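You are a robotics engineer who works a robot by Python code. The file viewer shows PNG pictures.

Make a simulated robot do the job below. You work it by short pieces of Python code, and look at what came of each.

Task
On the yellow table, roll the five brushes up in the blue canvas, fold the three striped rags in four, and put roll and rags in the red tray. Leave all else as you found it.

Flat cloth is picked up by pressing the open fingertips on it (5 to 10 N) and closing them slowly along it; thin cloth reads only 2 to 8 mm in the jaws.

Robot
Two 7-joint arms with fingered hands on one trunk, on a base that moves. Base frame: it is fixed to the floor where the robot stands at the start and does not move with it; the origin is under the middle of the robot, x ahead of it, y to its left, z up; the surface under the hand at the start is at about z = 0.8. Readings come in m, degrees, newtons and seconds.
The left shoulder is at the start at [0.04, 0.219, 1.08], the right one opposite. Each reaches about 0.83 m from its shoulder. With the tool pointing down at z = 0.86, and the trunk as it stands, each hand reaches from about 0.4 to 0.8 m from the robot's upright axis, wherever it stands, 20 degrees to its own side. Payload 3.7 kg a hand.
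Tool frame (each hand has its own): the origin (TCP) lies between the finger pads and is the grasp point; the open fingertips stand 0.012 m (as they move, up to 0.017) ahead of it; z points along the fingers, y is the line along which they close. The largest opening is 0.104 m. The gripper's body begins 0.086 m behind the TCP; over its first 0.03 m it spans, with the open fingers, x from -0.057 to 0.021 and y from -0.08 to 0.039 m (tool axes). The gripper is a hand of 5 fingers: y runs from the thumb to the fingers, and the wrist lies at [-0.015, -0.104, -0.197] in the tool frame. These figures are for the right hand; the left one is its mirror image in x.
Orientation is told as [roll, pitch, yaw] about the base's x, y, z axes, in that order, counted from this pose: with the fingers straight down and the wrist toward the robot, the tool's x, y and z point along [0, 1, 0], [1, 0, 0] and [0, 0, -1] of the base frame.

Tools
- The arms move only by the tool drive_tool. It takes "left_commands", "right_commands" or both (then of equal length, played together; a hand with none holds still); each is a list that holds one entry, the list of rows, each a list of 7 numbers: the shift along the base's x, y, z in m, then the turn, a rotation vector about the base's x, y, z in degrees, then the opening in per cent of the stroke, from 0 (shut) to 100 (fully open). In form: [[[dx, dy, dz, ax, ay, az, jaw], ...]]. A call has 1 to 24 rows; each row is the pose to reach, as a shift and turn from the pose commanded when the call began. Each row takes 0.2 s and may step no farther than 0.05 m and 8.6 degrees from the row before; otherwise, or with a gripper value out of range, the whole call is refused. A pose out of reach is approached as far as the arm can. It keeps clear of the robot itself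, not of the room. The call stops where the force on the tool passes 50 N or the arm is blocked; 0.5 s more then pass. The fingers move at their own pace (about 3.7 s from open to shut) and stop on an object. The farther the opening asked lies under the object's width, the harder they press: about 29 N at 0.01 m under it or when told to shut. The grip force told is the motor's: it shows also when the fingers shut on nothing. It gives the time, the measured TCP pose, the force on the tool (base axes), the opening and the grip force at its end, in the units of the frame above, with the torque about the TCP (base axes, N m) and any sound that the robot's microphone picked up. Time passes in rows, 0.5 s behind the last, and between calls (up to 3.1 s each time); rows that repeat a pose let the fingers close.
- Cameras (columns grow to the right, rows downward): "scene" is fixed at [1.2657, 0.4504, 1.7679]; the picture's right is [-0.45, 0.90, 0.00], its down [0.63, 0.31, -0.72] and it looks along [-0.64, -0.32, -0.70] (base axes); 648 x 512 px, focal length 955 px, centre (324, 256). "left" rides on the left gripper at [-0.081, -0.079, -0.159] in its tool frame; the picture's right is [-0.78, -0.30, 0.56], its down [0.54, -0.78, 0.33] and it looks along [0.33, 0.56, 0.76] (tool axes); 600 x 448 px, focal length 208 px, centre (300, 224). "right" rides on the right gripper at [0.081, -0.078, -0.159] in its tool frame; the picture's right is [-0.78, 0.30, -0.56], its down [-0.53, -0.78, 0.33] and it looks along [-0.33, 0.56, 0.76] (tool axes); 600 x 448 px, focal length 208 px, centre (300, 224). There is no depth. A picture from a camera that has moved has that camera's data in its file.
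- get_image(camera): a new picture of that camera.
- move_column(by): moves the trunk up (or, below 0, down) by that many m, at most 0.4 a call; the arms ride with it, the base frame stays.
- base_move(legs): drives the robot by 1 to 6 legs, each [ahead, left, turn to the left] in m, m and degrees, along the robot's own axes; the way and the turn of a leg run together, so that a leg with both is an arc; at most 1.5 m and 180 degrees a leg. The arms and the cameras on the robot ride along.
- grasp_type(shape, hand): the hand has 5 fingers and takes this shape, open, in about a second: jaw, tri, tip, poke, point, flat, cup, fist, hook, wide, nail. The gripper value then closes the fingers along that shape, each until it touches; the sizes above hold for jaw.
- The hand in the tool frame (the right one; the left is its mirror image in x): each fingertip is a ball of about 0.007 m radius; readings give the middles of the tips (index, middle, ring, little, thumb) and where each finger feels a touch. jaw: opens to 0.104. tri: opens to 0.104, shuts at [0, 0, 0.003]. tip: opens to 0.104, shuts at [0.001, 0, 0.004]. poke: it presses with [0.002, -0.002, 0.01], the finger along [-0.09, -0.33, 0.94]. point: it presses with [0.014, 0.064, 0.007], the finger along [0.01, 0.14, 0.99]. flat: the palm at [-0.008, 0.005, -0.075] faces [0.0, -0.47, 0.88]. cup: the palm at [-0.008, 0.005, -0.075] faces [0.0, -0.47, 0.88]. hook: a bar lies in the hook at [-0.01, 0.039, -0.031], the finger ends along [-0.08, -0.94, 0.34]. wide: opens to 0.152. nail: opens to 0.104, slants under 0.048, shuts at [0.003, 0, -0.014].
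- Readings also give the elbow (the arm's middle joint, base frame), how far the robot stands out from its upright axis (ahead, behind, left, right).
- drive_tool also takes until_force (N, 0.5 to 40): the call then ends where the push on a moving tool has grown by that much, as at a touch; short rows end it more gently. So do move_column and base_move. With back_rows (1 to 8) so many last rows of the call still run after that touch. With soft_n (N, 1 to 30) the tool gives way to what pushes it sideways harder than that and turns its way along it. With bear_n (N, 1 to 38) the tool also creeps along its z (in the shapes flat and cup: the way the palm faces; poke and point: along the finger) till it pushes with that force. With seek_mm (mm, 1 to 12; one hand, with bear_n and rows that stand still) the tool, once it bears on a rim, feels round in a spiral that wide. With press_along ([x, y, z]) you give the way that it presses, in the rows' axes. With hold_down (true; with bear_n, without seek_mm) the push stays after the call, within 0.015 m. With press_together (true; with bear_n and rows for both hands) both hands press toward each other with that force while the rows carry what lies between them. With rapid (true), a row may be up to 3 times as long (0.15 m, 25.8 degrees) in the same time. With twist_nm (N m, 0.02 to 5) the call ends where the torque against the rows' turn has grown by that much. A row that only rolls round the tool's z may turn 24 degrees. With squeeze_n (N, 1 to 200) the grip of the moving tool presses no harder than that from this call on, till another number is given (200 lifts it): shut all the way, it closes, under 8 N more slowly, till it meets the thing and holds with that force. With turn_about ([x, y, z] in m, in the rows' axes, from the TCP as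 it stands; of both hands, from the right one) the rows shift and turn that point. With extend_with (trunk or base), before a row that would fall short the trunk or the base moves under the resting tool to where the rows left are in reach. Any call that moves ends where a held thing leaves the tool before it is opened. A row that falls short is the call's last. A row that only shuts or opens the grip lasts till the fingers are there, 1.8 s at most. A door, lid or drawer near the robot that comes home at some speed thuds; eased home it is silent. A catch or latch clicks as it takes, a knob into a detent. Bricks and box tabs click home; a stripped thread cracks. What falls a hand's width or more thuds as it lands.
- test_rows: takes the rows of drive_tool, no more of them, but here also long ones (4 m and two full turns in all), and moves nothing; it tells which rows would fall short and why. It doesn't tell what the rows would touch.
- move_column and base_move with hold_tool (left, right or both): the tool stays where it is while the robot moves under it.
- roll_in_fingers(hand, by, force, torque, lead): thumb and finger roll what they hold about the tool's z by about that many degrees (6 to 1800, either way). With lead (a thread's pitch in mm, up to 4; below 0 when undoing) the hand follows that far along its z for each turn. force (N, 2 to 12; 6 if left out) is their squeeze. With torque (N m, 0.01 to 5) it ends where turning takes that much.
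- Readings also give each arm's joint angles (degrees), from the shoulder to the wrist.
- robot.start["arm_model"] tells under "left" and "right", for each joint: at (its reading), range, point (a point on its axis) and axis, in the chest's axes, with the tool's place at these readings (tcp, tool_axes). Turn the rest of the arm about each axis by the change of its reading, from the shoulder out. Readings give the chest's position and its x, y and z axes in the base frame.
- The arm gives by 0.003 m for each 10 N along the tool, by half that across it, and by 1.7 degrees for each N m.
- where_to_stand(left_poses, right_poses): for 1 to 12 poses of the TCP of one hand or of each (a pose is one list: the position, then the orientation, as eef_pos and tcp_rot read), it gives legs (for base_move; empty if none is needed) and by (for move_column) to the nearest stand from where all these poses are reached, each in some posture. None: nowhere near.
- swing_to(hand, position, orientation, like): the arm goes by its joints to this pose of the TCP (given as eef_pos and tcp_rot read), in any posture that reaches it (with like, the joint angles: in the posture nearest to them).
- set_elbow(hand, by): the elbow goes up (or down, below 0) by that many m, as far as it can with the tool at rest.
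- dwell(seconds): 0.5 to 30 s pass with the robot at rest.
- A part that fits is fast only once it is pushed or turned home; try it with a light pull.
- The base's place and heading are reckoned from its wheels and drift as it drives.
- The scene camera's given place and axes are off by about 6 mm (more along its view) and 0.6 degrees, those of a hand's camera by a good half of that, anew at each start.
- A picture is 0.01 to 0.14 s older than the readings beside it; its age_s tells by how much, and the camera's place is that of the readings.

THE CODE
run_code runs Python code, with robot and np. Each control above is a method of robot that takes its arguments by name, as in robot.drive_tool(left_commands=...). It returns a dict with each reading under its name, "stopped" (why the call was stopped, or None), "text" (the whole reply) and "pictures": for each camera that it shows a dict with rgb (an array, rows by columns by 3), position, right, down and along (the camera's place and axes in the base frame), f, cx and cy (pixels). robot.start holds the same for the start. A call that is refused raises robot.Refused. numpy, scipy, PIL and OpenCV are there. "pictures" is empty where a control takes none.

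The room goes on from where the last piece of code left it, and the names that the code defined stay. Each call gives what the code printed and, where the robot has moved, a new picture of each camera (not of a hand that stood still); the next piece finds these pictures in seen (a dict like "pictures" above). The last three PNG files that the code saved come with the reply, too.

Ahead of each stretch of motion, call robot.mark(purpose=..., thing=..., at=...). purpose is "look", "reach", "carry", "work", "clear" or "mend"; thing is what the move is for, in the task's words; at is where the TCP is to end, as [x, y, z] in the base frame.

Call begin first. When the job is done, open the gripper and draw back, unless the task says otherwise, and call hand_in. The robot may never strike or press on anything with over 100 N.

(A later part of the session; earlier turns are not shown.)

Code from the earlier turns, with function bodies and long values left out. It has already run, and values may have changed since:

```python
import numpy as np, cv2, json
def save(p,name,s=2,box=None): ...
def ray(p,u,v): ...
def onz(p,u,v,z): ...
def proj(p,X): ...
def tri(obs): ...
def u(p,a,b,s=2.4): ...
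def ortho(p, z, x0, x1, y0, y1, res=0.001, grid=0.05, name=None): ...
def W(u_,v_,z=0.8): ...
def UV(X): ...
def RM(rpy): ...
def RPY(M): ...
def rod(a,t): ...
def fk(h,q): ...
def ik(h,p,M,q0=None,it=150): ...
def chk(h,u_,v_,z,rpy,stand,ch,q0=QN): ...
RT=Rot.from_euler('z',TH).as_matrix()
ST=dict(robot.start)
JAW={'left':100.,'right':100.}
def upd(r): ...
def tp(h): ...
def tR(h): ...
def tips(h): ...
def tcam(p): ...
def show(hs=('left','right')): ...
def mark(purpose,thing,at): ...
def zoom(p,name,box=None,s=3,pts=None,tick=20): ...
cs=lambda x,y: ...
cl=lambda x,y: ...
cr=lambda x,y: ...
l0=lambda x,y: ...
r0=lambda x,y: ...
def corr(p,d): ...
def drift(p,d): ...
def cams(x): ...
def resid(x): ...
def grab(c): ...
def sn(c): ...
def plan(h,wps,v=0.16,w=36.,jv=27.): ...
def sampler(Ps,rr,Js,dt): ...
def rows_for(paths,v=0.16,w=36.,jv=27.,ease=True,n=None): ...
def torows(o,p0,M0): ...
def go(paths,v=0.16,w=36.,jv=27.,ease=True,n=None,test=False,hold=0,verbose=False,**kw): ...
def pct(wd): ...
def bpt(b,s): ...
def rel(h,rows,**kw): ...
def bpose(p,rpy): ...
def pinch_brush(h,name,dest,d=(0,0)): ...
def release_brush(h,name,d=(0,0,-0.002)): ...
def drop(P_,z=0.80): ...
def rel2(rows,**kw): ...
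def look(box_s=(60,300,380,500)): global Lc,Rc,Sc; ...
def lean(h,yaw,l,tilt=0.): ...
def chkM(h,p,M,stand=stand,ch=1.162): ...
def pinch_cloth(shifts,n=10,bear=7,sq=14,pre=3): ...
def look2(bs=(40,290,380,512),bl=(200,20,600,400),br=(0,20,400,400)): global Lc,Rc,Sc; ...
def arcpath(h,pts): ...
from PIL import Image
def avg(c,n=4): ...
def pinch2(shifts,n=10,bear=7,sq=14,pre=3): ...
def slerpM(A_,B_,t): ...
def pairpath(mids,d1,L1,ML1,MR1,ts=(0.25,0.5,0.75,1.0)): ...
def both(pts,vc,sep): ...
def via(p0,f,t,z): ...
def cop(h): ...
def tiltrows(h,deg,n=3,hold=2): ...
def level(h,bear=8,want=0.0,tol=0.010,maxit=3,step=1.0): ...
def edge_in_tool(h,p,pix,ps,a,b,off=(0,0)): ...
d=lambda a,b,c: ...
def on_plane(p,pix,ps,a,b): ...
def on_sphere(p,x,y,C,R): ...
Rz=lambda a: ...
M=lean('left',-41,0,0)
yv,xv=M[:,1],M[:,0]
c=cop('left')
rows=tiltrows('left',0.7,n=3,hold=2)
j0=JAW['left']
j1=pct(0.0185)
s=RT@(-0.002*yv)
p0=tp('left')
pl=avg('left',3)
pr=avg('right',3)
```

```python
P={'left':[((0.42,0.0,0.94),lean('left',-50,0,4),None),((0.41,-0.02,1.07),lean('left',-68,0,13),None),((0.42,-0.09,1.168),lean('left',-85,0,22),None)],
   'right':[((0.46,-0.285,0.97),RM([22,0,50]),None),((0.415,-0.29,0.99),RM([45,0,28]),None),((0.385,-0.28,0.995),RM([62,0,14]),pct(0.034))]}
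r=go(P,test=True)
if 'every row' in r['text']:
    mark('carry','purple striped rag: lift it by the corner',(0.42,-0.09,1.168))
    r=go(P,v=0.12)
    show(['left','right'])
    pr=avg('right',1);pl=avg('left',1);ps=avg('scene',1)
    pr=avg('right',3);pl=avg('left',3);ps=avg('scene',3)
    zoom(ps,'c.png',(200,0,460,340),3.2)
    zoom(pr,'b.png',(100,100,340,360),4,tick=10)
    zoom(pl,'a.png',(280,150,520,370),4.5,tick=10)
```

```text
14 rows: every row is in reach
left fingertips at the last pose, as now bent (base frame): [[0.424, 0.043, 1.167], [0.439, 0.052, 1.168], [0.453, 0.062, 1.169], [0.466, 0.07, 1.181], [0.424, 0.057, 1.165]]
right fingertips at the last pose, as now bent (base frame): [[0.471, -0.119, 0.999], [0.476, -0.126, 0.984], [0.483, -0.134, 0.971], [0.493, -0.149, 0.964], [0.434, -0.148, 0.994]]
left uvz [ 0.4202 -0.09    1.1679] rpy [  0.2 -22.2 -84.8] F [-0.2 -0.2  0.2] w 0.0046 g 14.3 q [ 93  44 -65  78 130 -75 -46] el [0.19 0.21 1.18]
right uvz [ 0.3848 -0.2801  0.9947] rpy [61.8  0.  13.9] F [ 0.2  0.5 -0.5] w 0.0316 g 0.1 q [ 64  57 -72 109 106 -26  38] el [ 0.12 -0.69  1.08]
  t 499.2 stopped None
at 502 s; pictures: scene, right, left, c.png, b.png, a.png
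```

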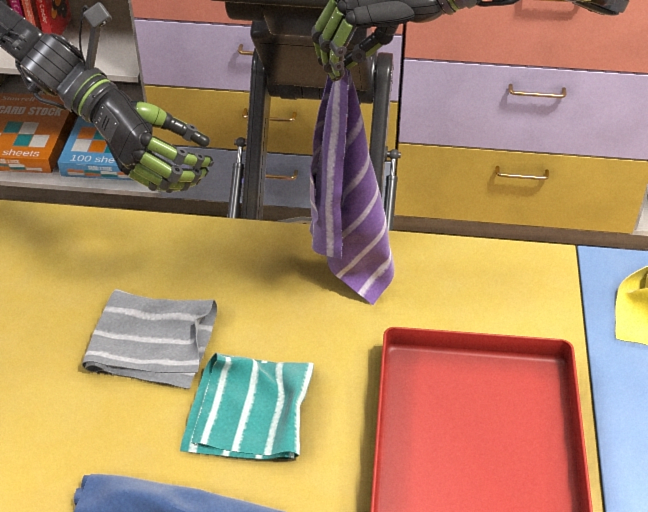

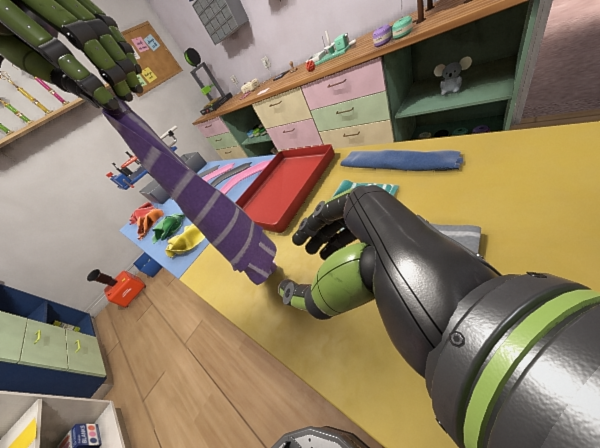

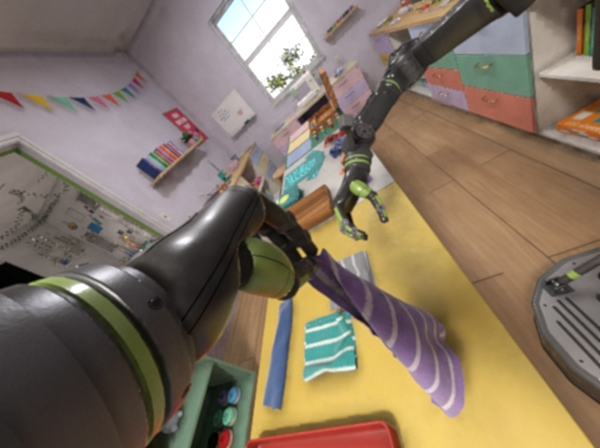

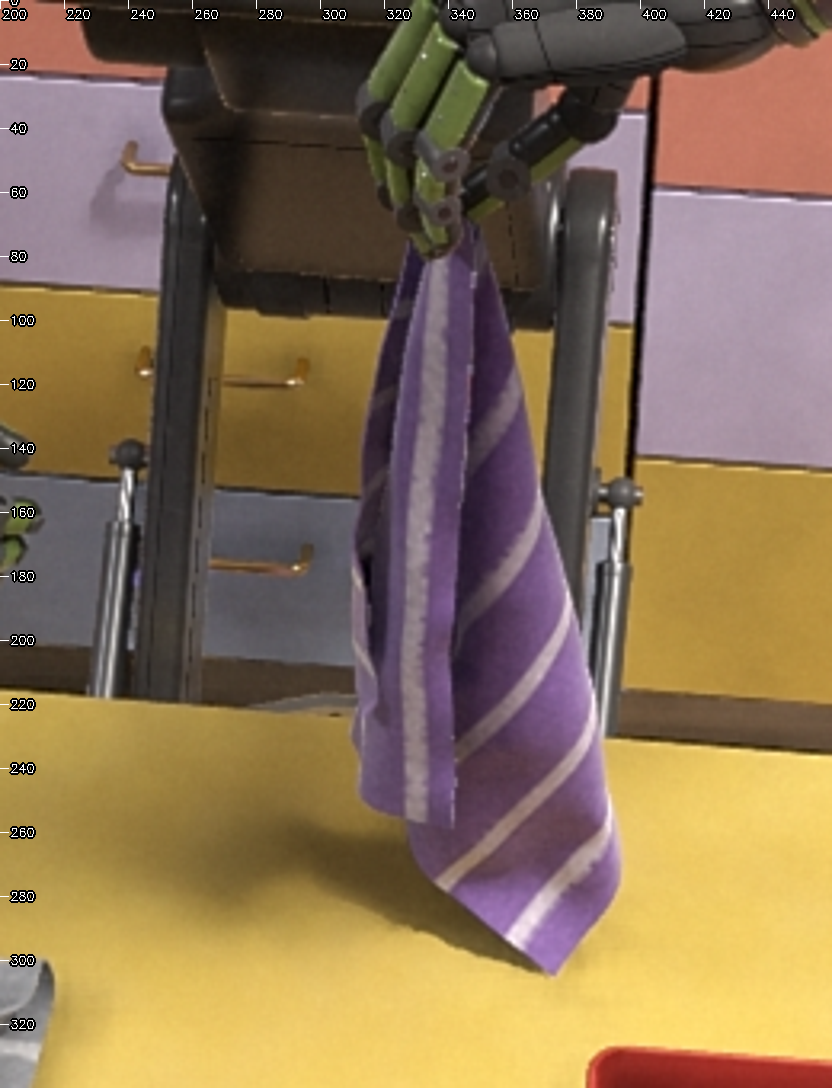

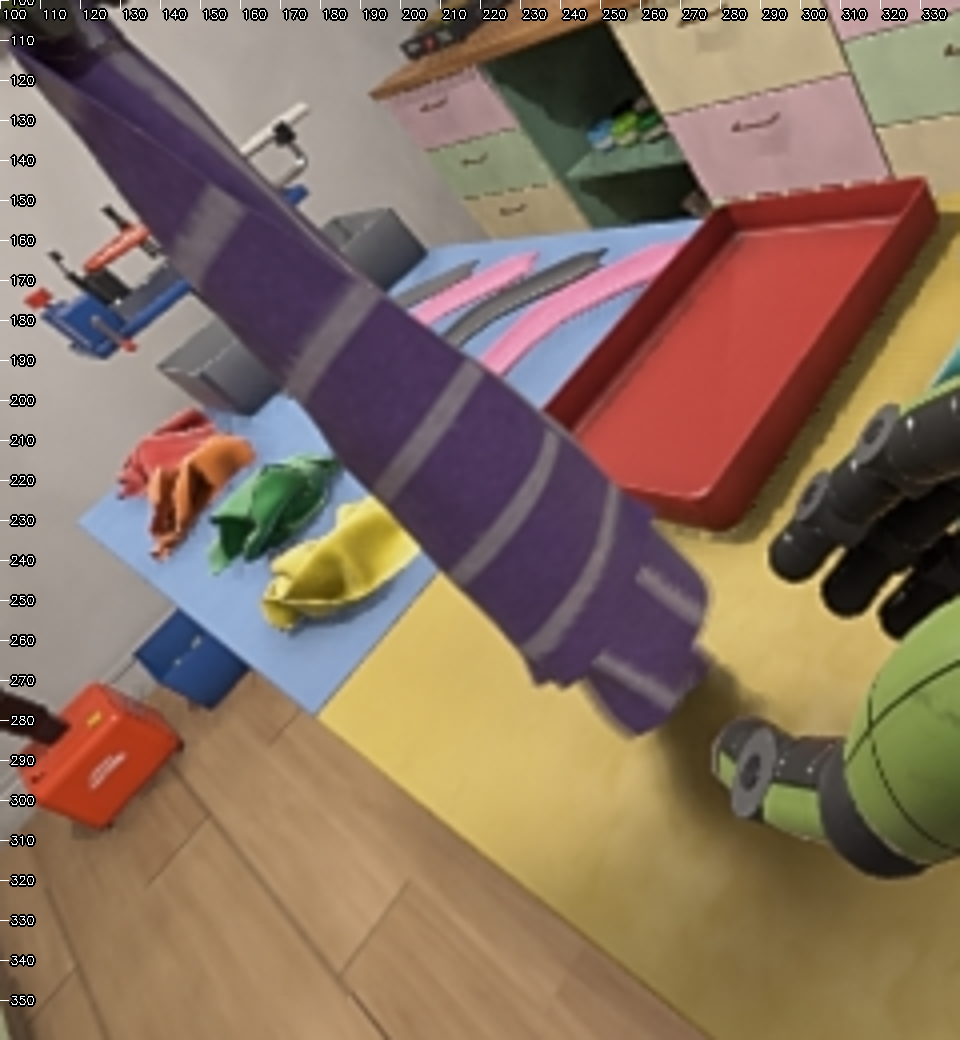

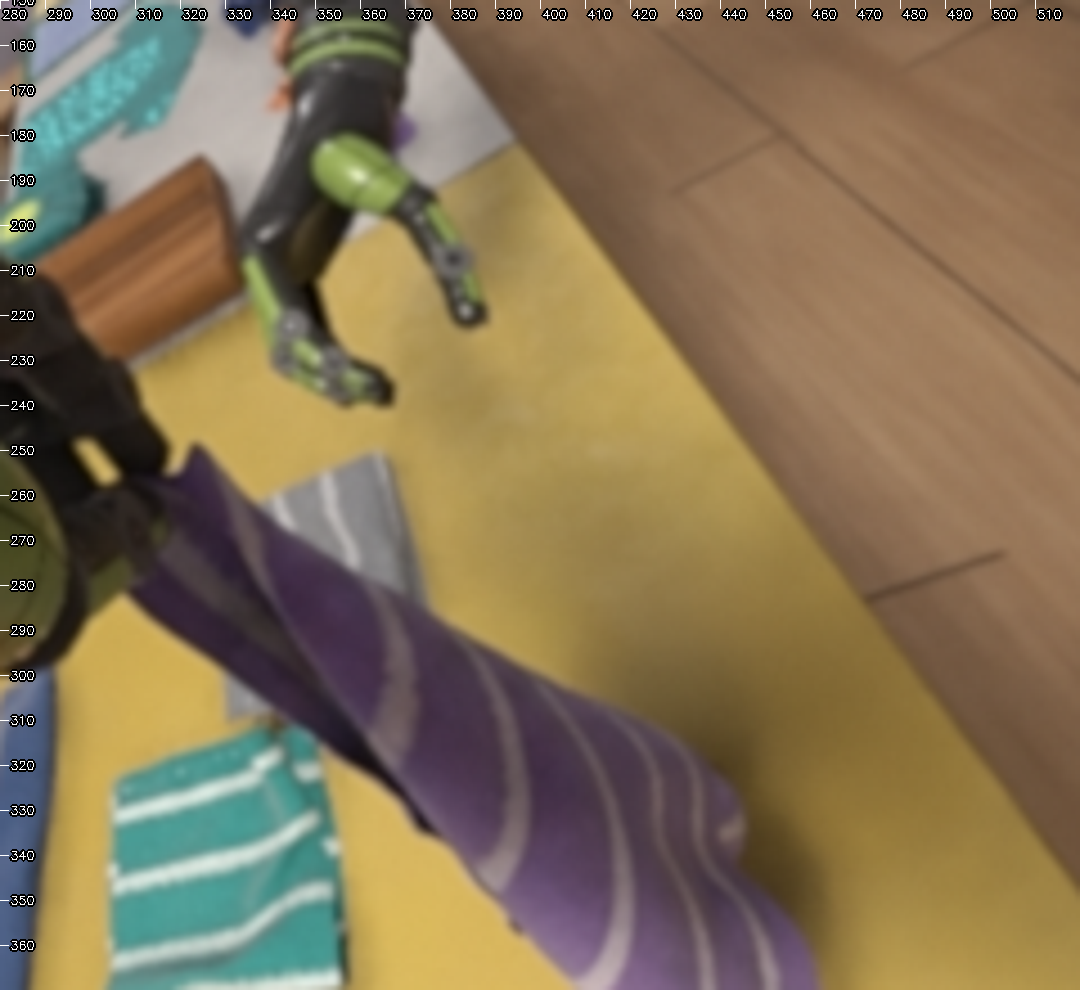

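```python
pr=avg('right',8);ps=avg('scene',6);pl=avg('left',5)
im=zoom(pr,'b.png',(190,170,300,300),9,tick=10)
Image.fromarray((np.clip((im.astype(float)-20)/130,0,1)*255).astype(np.uint8)).save('b.png')
zoom(ps,'c.png',(290,140,370,290),8,tick=10)
zoom(pl,'a.png',(350,290,480,425),7,tick=10)
```

```text
at 502 s; pictures: b.png, c.png, a.png
```

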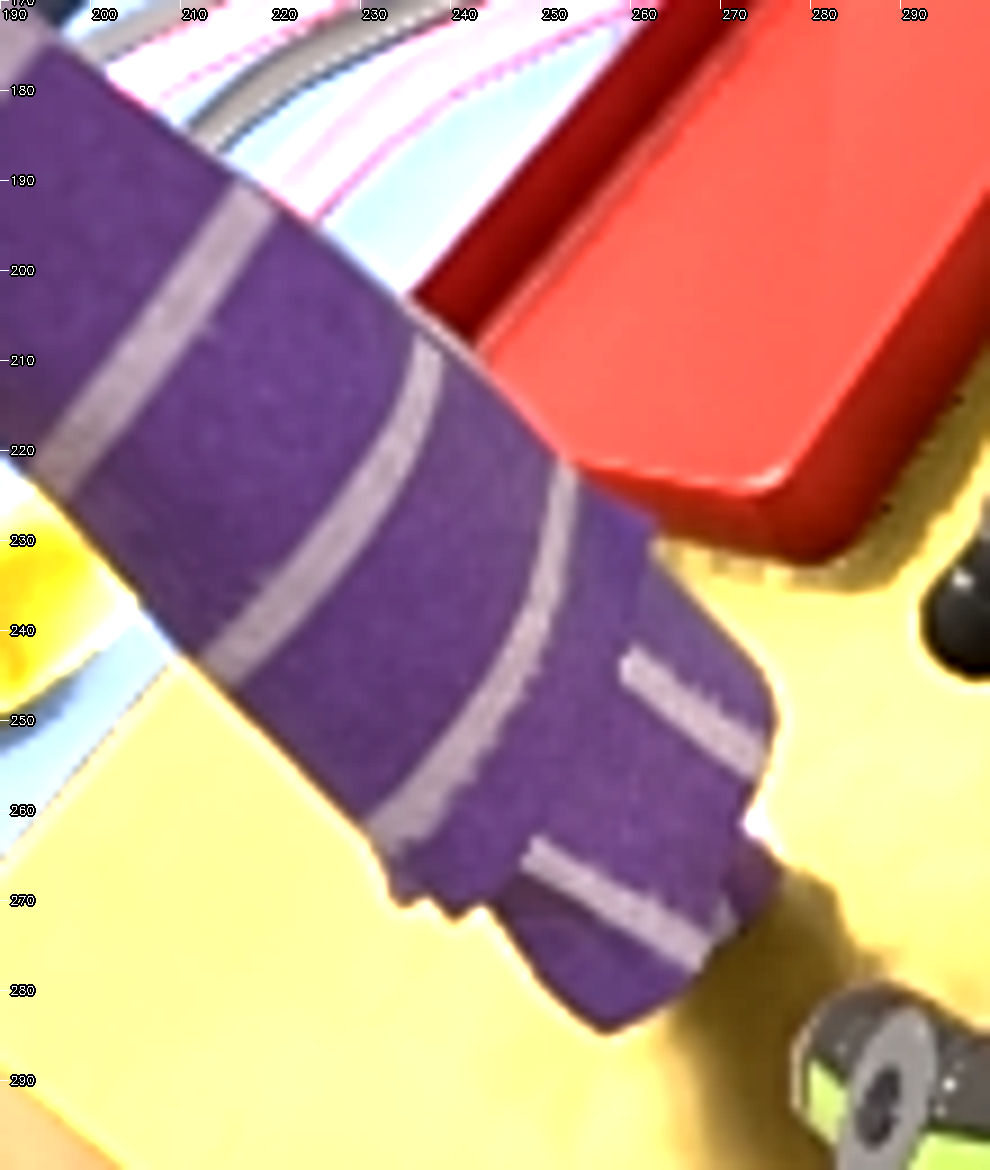

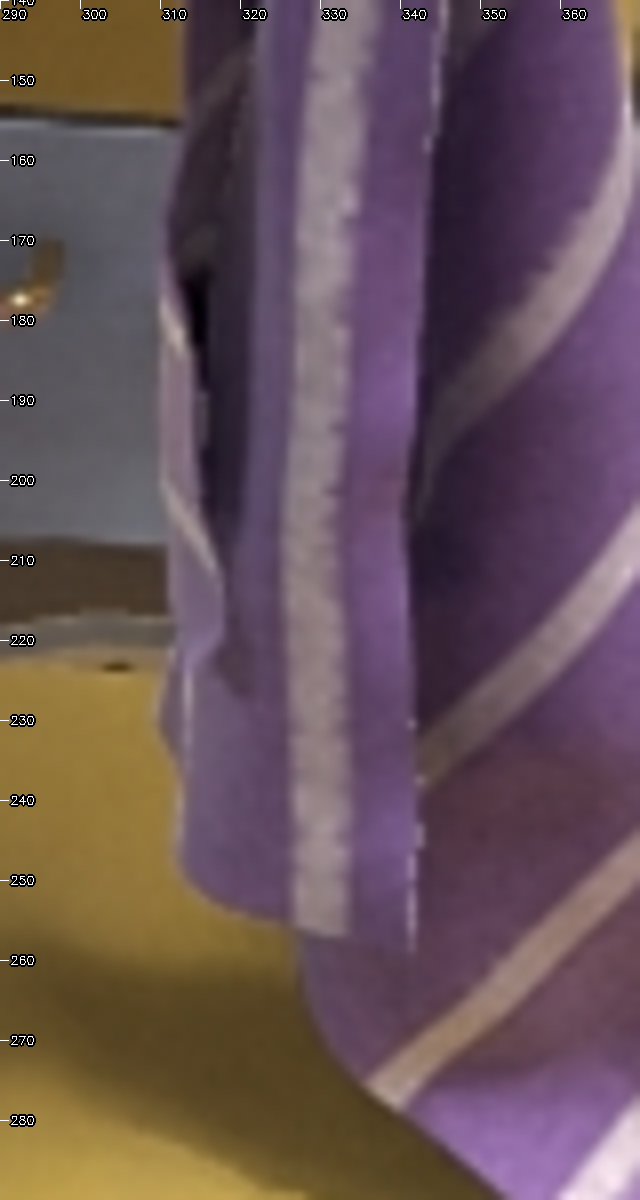

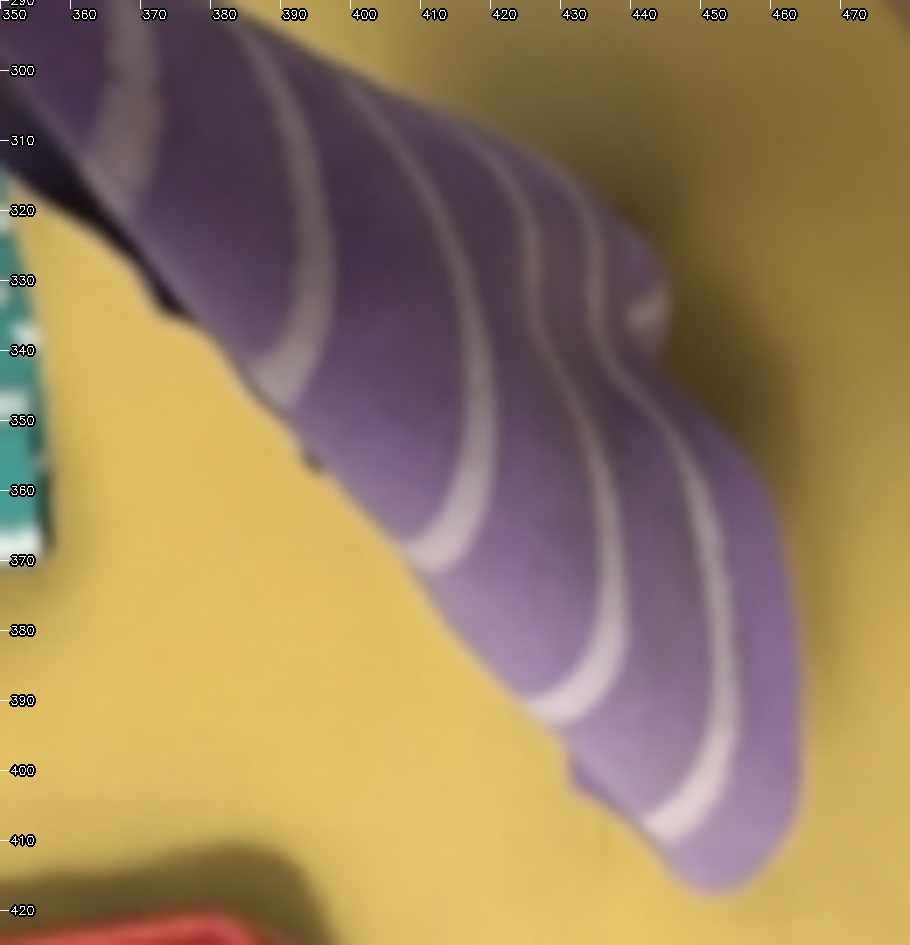

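```python
P={'left':[((0.43,-0.09,1.18),lean('left',-85,32,15),None)]}
r=go(P,test=True)
if 'every row' in r['text']:
    mark('work','purple striped rag: let its edge hang free',(0.43,-0.09,1.18))
    r=go(P,w=30)
    show(['left'])
    pr=avg('right',1);pl=avg('left',1);ps=avg('scene',1)
    pr=avg('right',3);pl=avg('left',3);ps=avg('scene',3)
    zoom(ps,'c.png',(200,0,460,340),3.2)
    im=zoom(pr,'b.png',(80,70,320,320),4,tick=10)
    Image.fromarray((np.clip((im.astype(float)-20)/150,0,1)*255).astype(np.uint8)).save('b.png')
    zoom(pl,'a.png',(280,150,600,448),3.3,tick=20)
```

```text
6 rows: every row is in reach
left fingertips at the last pose, as now bent (base frame): [[0.434, 0.047, 1.175], [0.447, 0.054, 1.186], [0.458, 0.063, 1.195], [0.463, 0.068, 1.214], [0.434, 0.061, 1.177]]
left uvz [ 0.43   -0.0905  1.1803] rpy [ 33.1 -15.5 -94.2] F [ 0.1 -0.1  0.4] w 0.0046 g 13.7 q [ 94  52 -64  98 113 -59 -53] el [0.16 0.24 1.18]
  t 503.5 stopped None
at 506 s; pictures: scene, left, c.png, b.png, a.png
```

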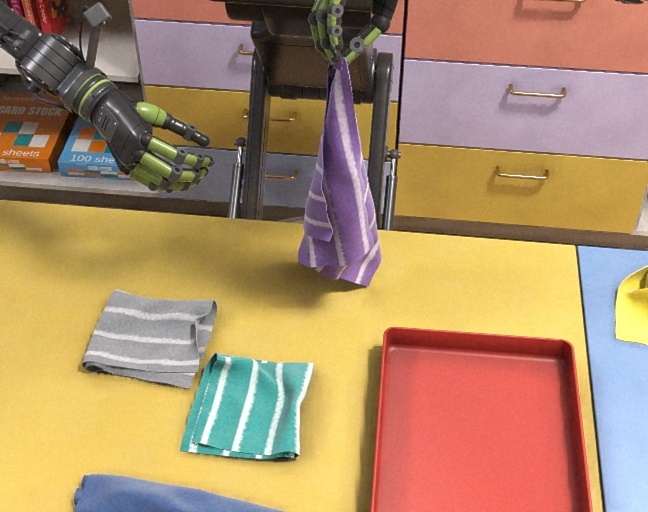

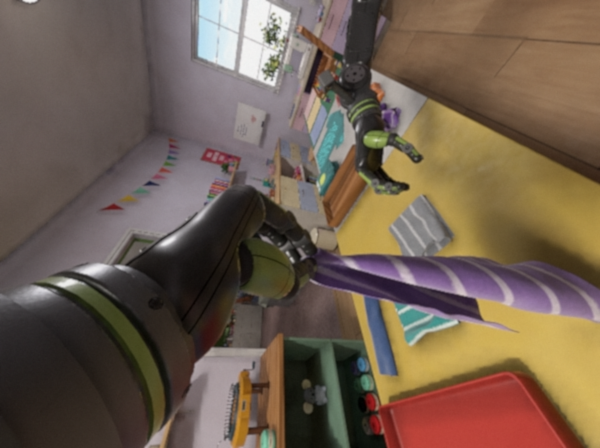

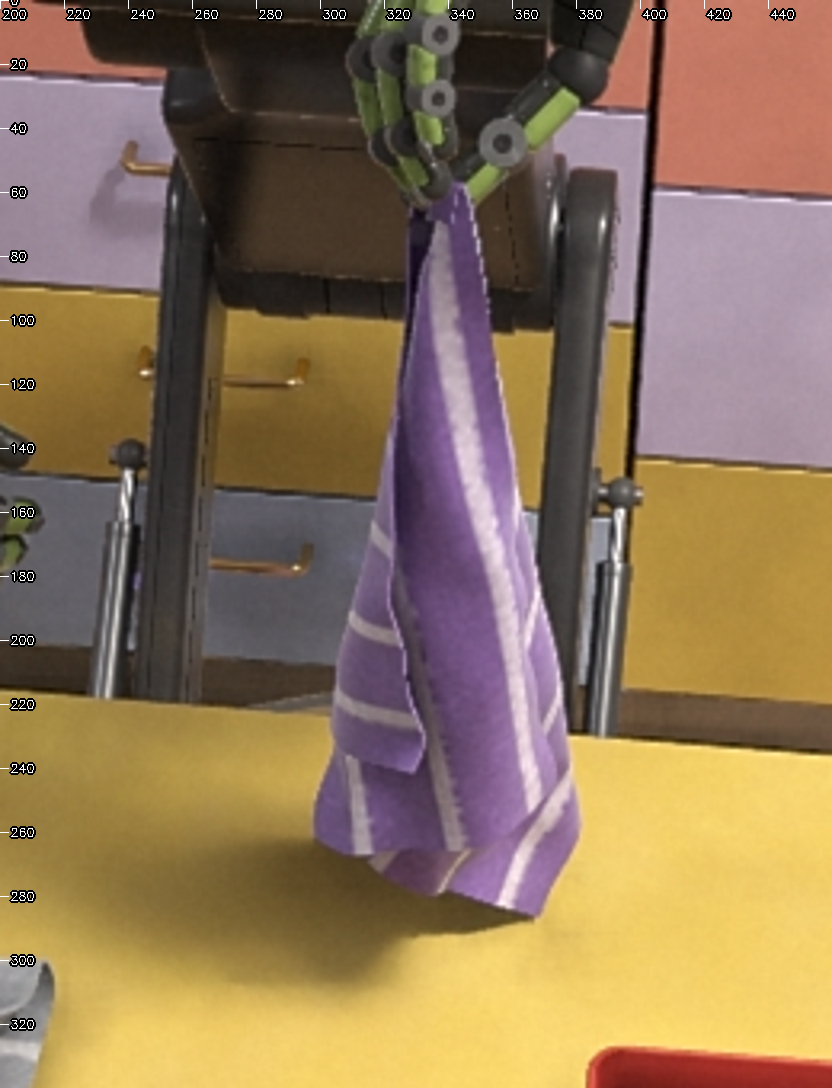

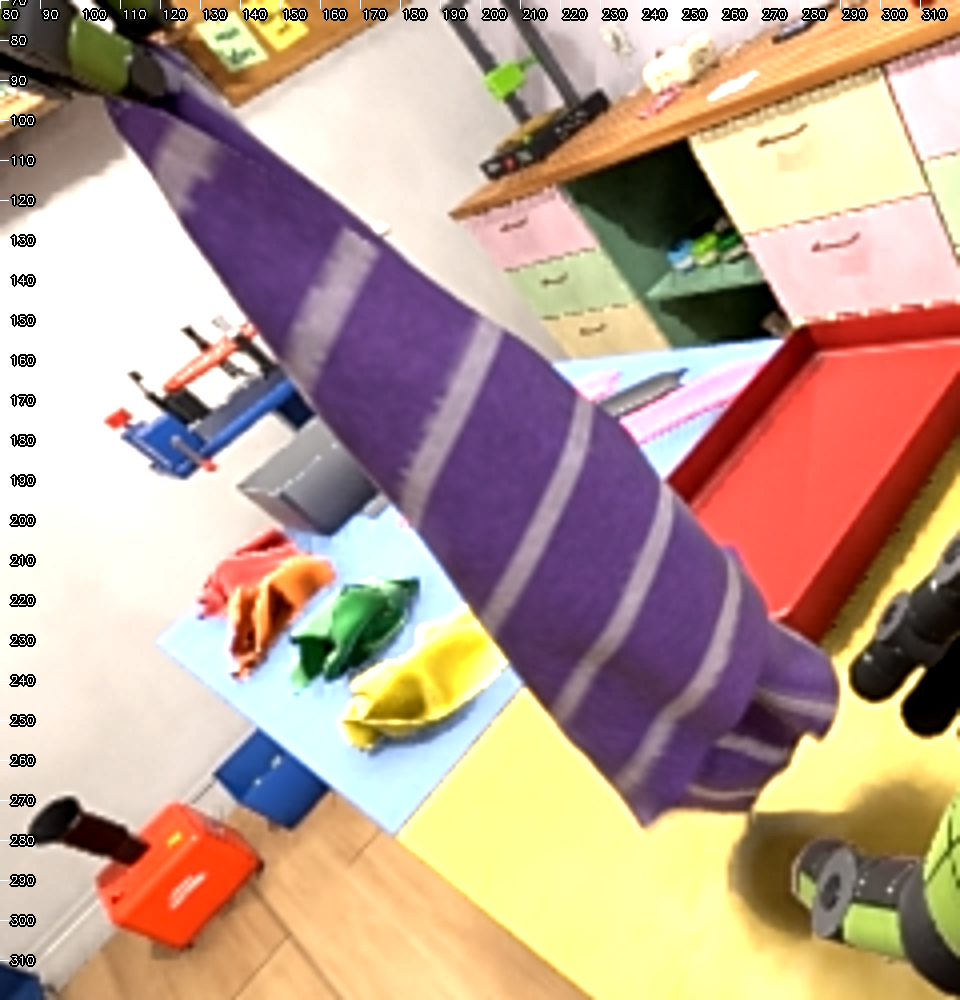

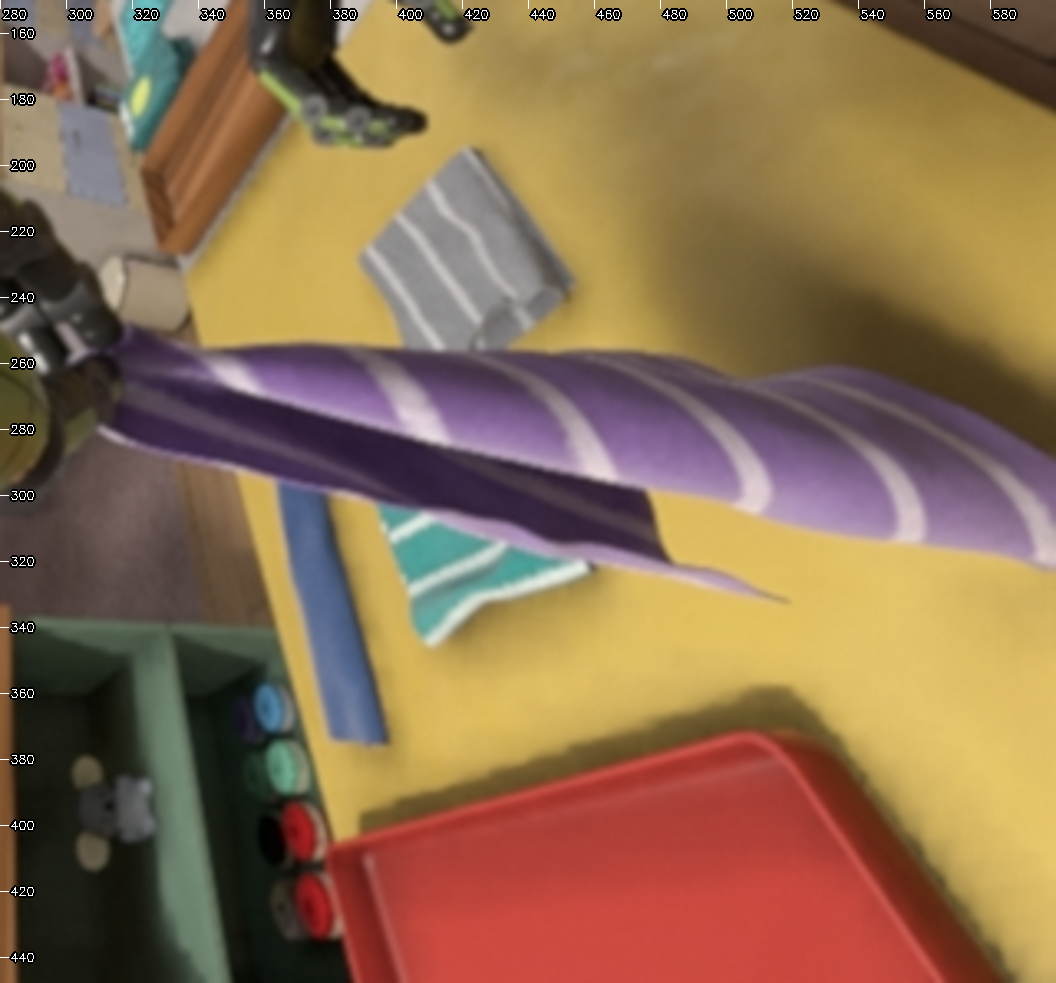

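```python
for pu,l_,t_ in [(0.38,-28,25),(0.36,-28,25),(0.34,-28,28)]:
    P={'left':[((pu,-0.08,1.175),lean('left',-88,l_,t_),None)]}
    r=go(P,test=True)
    if 'every row' in r['text']: break
if 'every row' in r['text']:
    mark('work','purple striped rag: let its edge hang free',(pu,-0.08,1.175))
    r=go(P,w=30)
    show(['left'])
    pr=avg('right',1);pl=avg('left',1);ps=avg('scene',1)
    pr=avg('right',3);pl=avg('left',3);ps=avg('scene',3)
    zoom(ps,'c.png',(200,0,460,340),3.2)
    im=zoom(pr,'b.png',(40,90,320,350),3.6,tick=10)
    Image.fromarray((np.clip((im.astype(float)-20)/150,0,1)*255).astype(np.uint8)).save('b.png')
    zoom(pl,'a.png',(250,200,500,448),4,tick=20)
```

```text
10 rows: every row is in reach
left fingertips at the last pose, as now bent (base frame): [[0.382, 0.04, 1.177], [0.397, 0.047, 1.17], [0.41, 0.056, 1.163], [0.426, 0.066, 1.166], [0.381, 0.053, 1.172]]
left uvz [ 0.3803 -0.0802  1.1741] rpy [-30.1 -20.7 -76.2] F [-0.2  0.1  0.3] w 0.0046 g 13.8 q [ 92  41 -66  68 143 -89 -31] el [0.2  0.2  1.17]
  t 508.3 stopped None
at 511 s; pictures: scene, left, c.png, b.png, a.png
```

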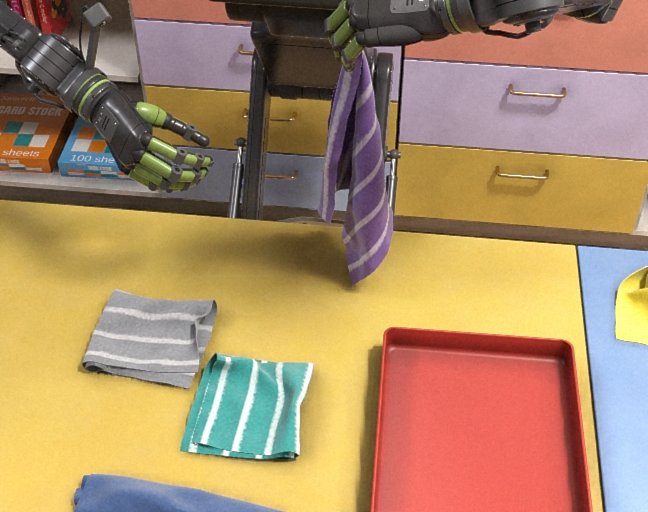

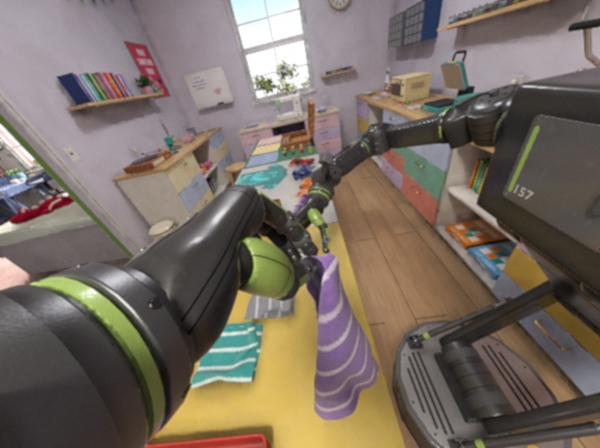

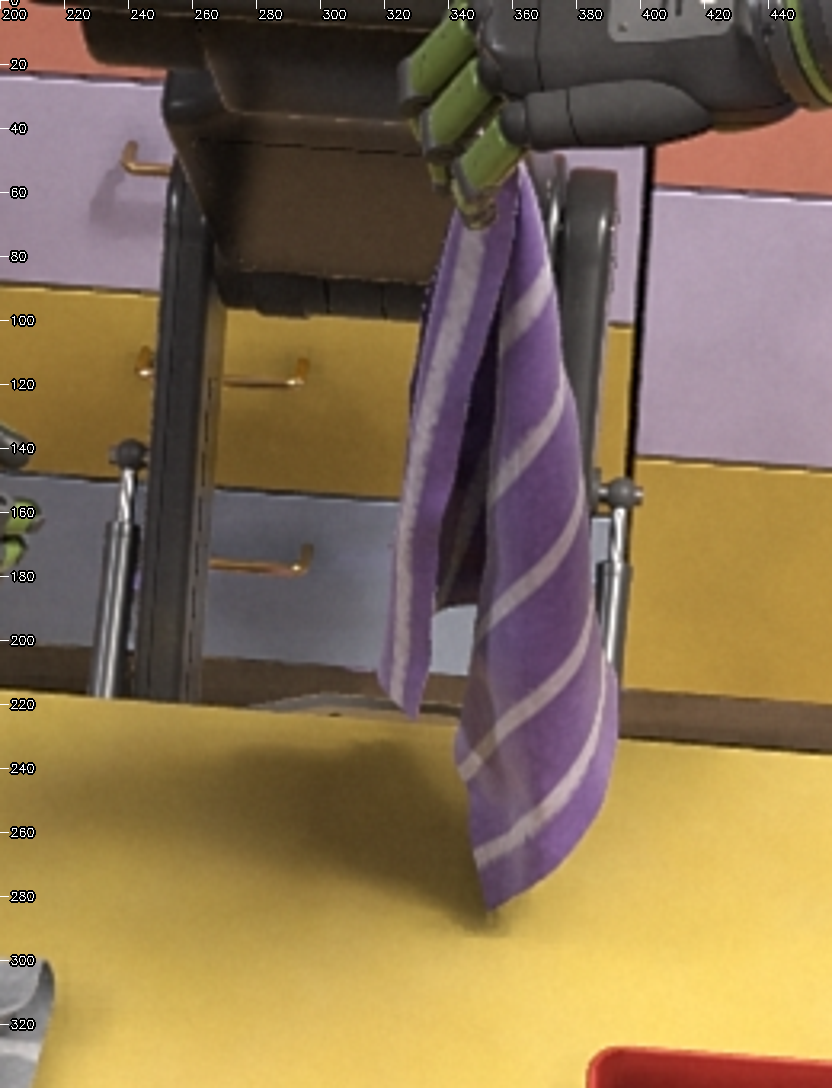

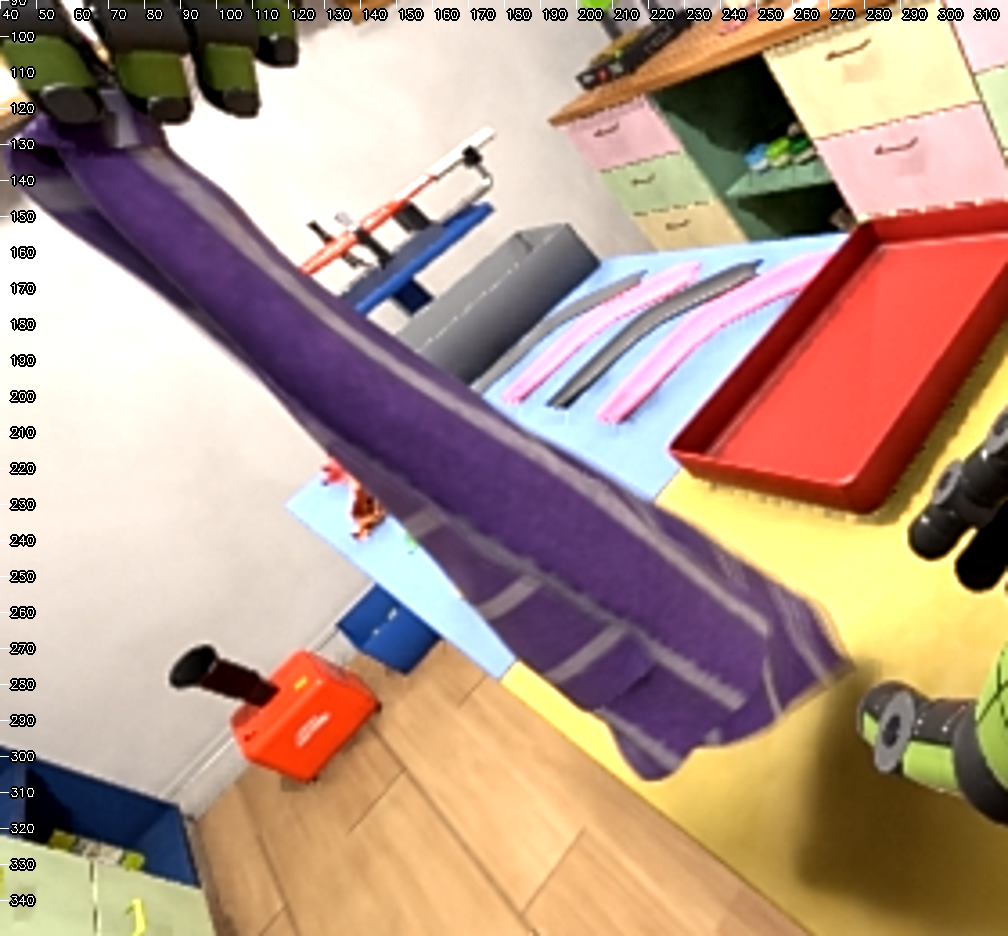

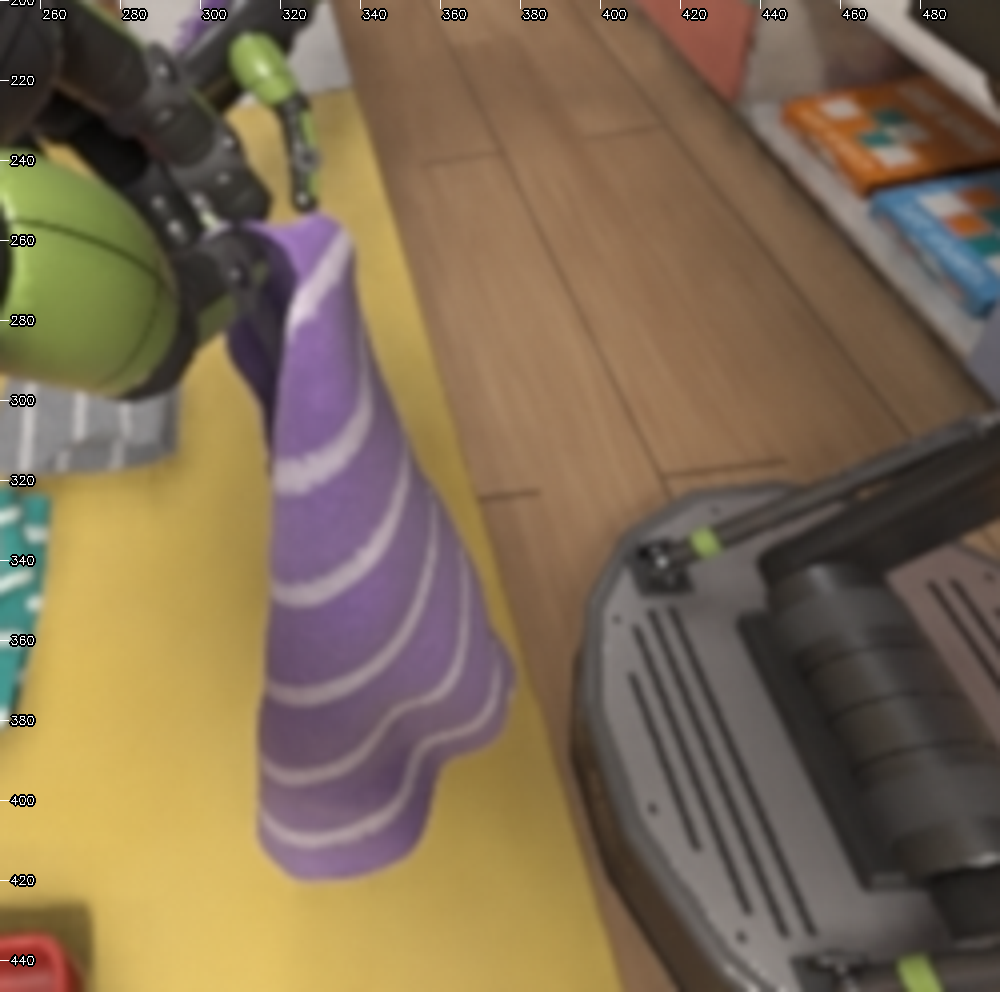

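```python
show(['left','right'])
pr=avg('right',8);ps=avg('scene',6);pl=avg('left',5)
im=zoom(pr,'b.png',(140,200,280,320),8,tick=10)
Image.fromarray((np.clip((im.astype(float)-25)/110,0,1)*255).astype(np.uint8)).save('b.png')
im=zoom(ps,'c.png',(300,110,400,290),6,tick=10)
Image.fromarray((np.clip(im.astype(float)/200,0,1)**0.7*255).astype(np.uint8)).save('c.png')
zoom(pl,'a.png',(285,240,395,425),5.5,tick=10)
print(pr['position'],pl['position'])
```

```text
left uvz [ 0.3803 -0.0802  1.1741] rpy [-30.1 -20.7 -76.2] F [-0.2  0.1  0.3] w 0.0046 g 13.8 q [ 92  41 -66  68 143 -89 -31] el [0.2  0.2  1.17]
right uvz [ 0.3847 -0.2801  0.9947] rpy [61.8  0.  13.9] F [ 0.1  0.5 -0.6] w 0.0316 g 0.0 q [ 64  57 -72 109 106 -26  38] el [ 0.12 -0.69  1.08]
  t 508.3 stopped None
[ 0.33224167 -0.39699908  1.14375524] [0.35987588 0.05922434 1.31871468]
at 511 s; pictures: b.png, c.png, a.png
```

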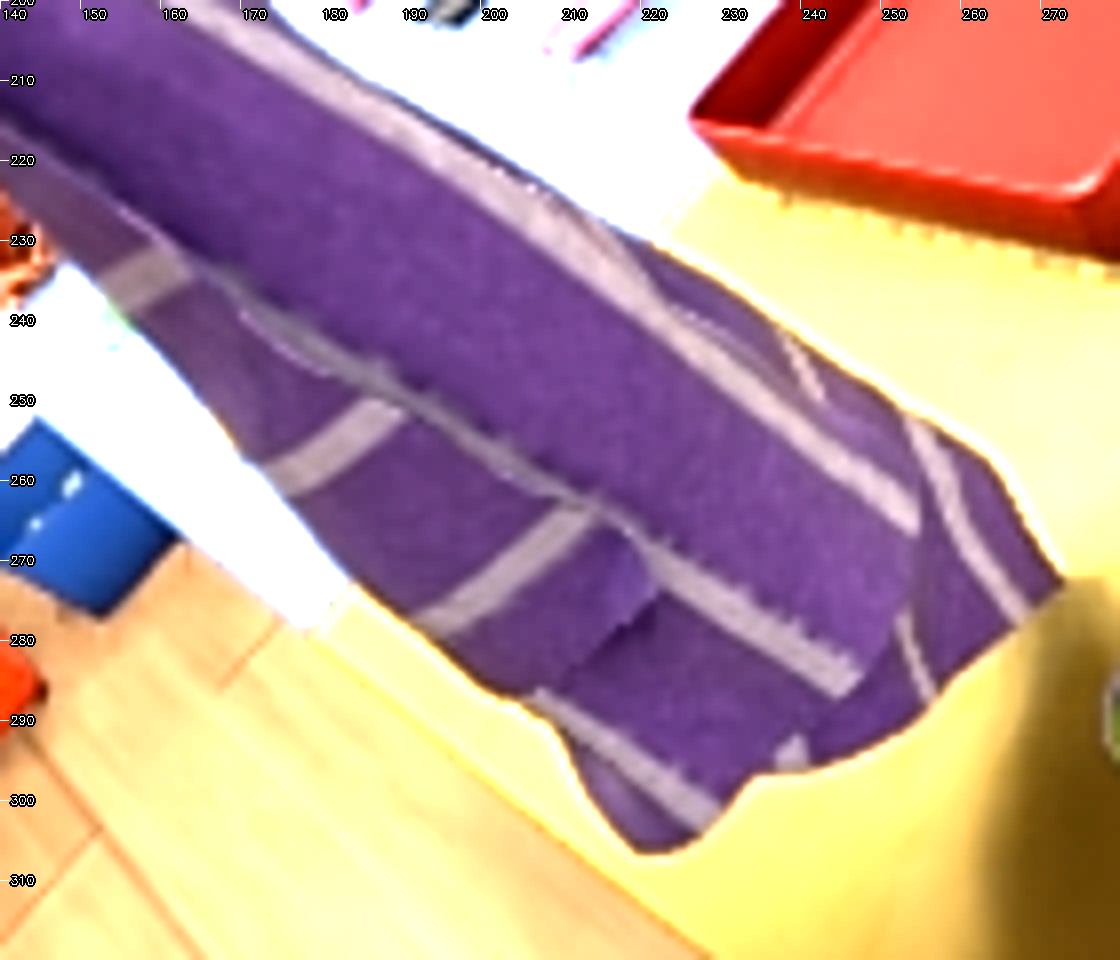

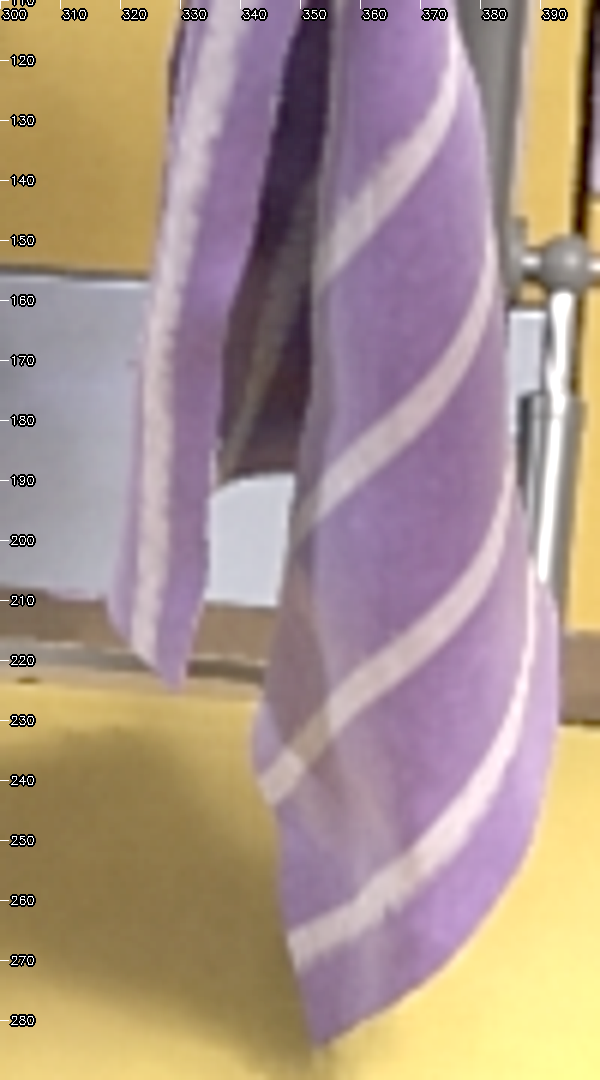

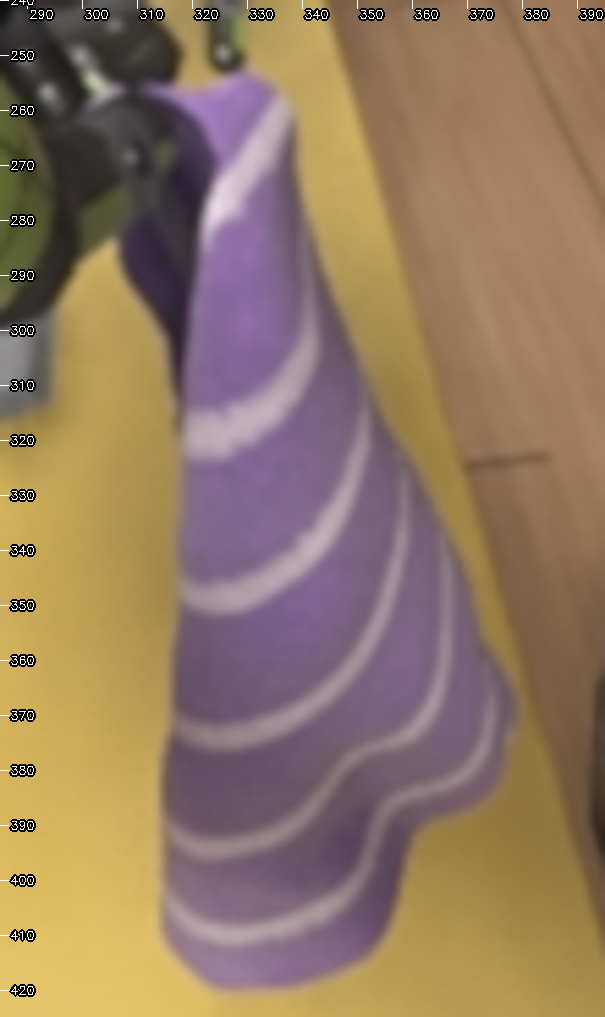

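```python
Lp=tp('left')+tR('left')[:,2]*0.003
A1=tri([(pr,254,265),(ps,323.5,218)]);print('A stripe1 end',A1)
print('dist from pinch',np.linalg.norm(A1[0]-Lp))
for R_ in (0.23,0.24,0.25): print('B corner',R_,on_sphere(pr,222,274,Lp,R_))
print('A s2 end',on_sphere(pr,246.5,285,A1[0],0.039))
def on_z(x,y,z): 
    X=onz(pr,x,y,z);return X.round(4),proj(ps,X).round(0),proj(pl,X).round(0)
for z in (0.90,0.91,0.92,0.93,0.94,0.95): print(z,'Bc',on_z(222,274,z),'| B bottom',on_z(207,286,z)[0:2])
for z in (0.88,0.89,0.90,0.91): print(z,'A s2',on_z(246.5,285,z)[:2],'A s3',on_z(228,302,z)[:2])
# spacing of the stripe ends on edge B, for planes v=const
for v_ in (-0.10,-0.115,-0.13,-0.145):
    Q=[]
    for x,y in [(162,232),(188,250),(213,263),(222,274)]:
        o,dd=ray(pr,x,y);Q.append(o+dd*(v_-o[1])/dd[1])
    Q=np.array(Q);print(v_,Q.round(3).tolist(),np.linalg.norm(np.diff(Q,axis=0),axis=1).round(4),np.linalg.norm(Q-Lp,axis=1).round(3))
```

```text
A stripe1 end (array([ 0.3839, -0.1187,  0.8968]), array([0.0036, 0.0036]))
dist from pinch 0.27742881582456924
B corner 0.23 [array([ 0.3378, -0.2729,  1.0511]), array([ 0.3436, -0.1405,  0.9522])]
B corner 0.24 [array([ 0.3369, -0.2927,  1.0659]), array([ 0.3445, -0.1207,  0.9374])]
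B corner 0.25 [array([ 0.3361, -0.3093,  1.0783]), array([ 0.3453, -0.1041,  0.925 ])]
A s2 end [array([ 0.3513, -0.1398,  0.9004]), array([ 0.3534, -0.1114,  0.8736])]
0.9 Bc (array([ 0.3467, -0.0706,  0.9   ]), array([360., 203.]), array([356., 379.])) | B bottom (array([ 0.317 , -0.0569,  0.9   ]), array([372., 190.]))
0.91 Bc (array([ 0.3462, -0.084 ,  0.91  ]), array([350., 197.]), array([354., 367.])) | B bottom (array([ 0.3177, -0.0709,  0.91  ]), array([362., 184.]))
0.92 Bc (array([ 0.3456, -0.0974,  0.92  ]), array([341., 190.]), array([352., 356.])) | B bottom (array([ 0.3183, -0.0848,  0.92  ]), array([352., 178.]))
0.93 Bc (array([ 0.345 , -0.1108,  0.93  ]), array([331., 183.]), array([351., 345.])) | B bottom (array([ 0.3189, -0.0988,  0.93  ]), array([342., 172.]))
0.94 Bc (array([ 0.3444, -0.1241,  0.94  ]), array([321., 177.]), array([349., 334.])) | B bottom (array([ 0.3195, -0.1127,  0.94  ]), array([332., 166.]))
0.95 Bc (array([ 0.3438, -0.1375,  0.95  ]), array([312., 170.]), array([348., 324.])) | B bottom (array([ 0.3202, -0.1267,  0.95  ]), array([322., 160.]))
0.88 A s2 (array([ 0.3529, -0.1182,  0.88  ]), array([325., 214.])) A s3 (array([ 0.315 , -0.1045,  0.88  ]), array([338., 197.]))
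0.89 A s2 (array([ 0.3521, -0.1288,  0.89  ]), array([318., 208.])) A s3 (array([ 0.3156, -0.1156,  0.89  ]), array([330., 192.]))
0.9 A s2 (array([ 0.3514, -0.1394,  0.9   ]), array([310., 201.])) A s3 (array([ 0.3163, -0.1267,  0.9   ]), array([322., 186.]))
0.91 A s2 (array([ 0.3506, -0.1499,  0.91  ]), array([302., 195.])) A s3 (array([ 0.3169, -0.1378,  0.91  ]), array([314., 180.]))
-0.1 [[0.345, -0.1, 1.036], [0.345, -0.1, 0.994], [0.351, -0.1, 0.949], [0.345, -0.1, 0.922]] [0.0424 0.0457 0.0271] [0.141 0.182 0.226 0.253]
-0.115 [[0.344, -0.115, 1.042], [0.345, -0.115, 1.001], [0.35, -0.115, 0.958], [0.345, -0.115, 0.933]] [0.0403 0.0434 0.0257] [0.139 0.177 0.218 0.243]
-0.13 [[0.344, -0.13, 1.047], [0.344, -0.13, 1.009], [0.349, -0.13, 0.968], [0.344, -0.13, 0.944]] [0.0381 0.0411 0.0244] [0.138 0.173 0.211 0.235]
-0.145 [[0.343, -0.145, 1.053], [0.343, -0.145, 1.017], [0.348, -0.145, 0.978], [0.343, -0.145, 0.956]] [0.036  0.0388 0.023 ] [0.14  0.171 0.206 0.228]
at 511 s; pictures: none, as the robot has not moved
```

```python
im=zoom(pr,'b.png',(30,105,200,265),6.5,tick=10)
Image.fromarray((np.clip((im.astype(float)-20)/100,0,1)*255).astype(np.uint8)).save('b.png')
im=zoom(ps,'c.png',(310,45,390,175),8,tick=10)
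Image.fromarray((np.clip(im.astype(float)/200,0,1)**0.7*255).astype(np.uint8)).save('c.png')
print('pinch px',proj(pr,Lp).round(1),proj(ps,Lp).round(1))
```

```text
pinch px [ 62.9 115.9] [353.5  43.3]
at 511 s; pictures: b.png, c.png
```

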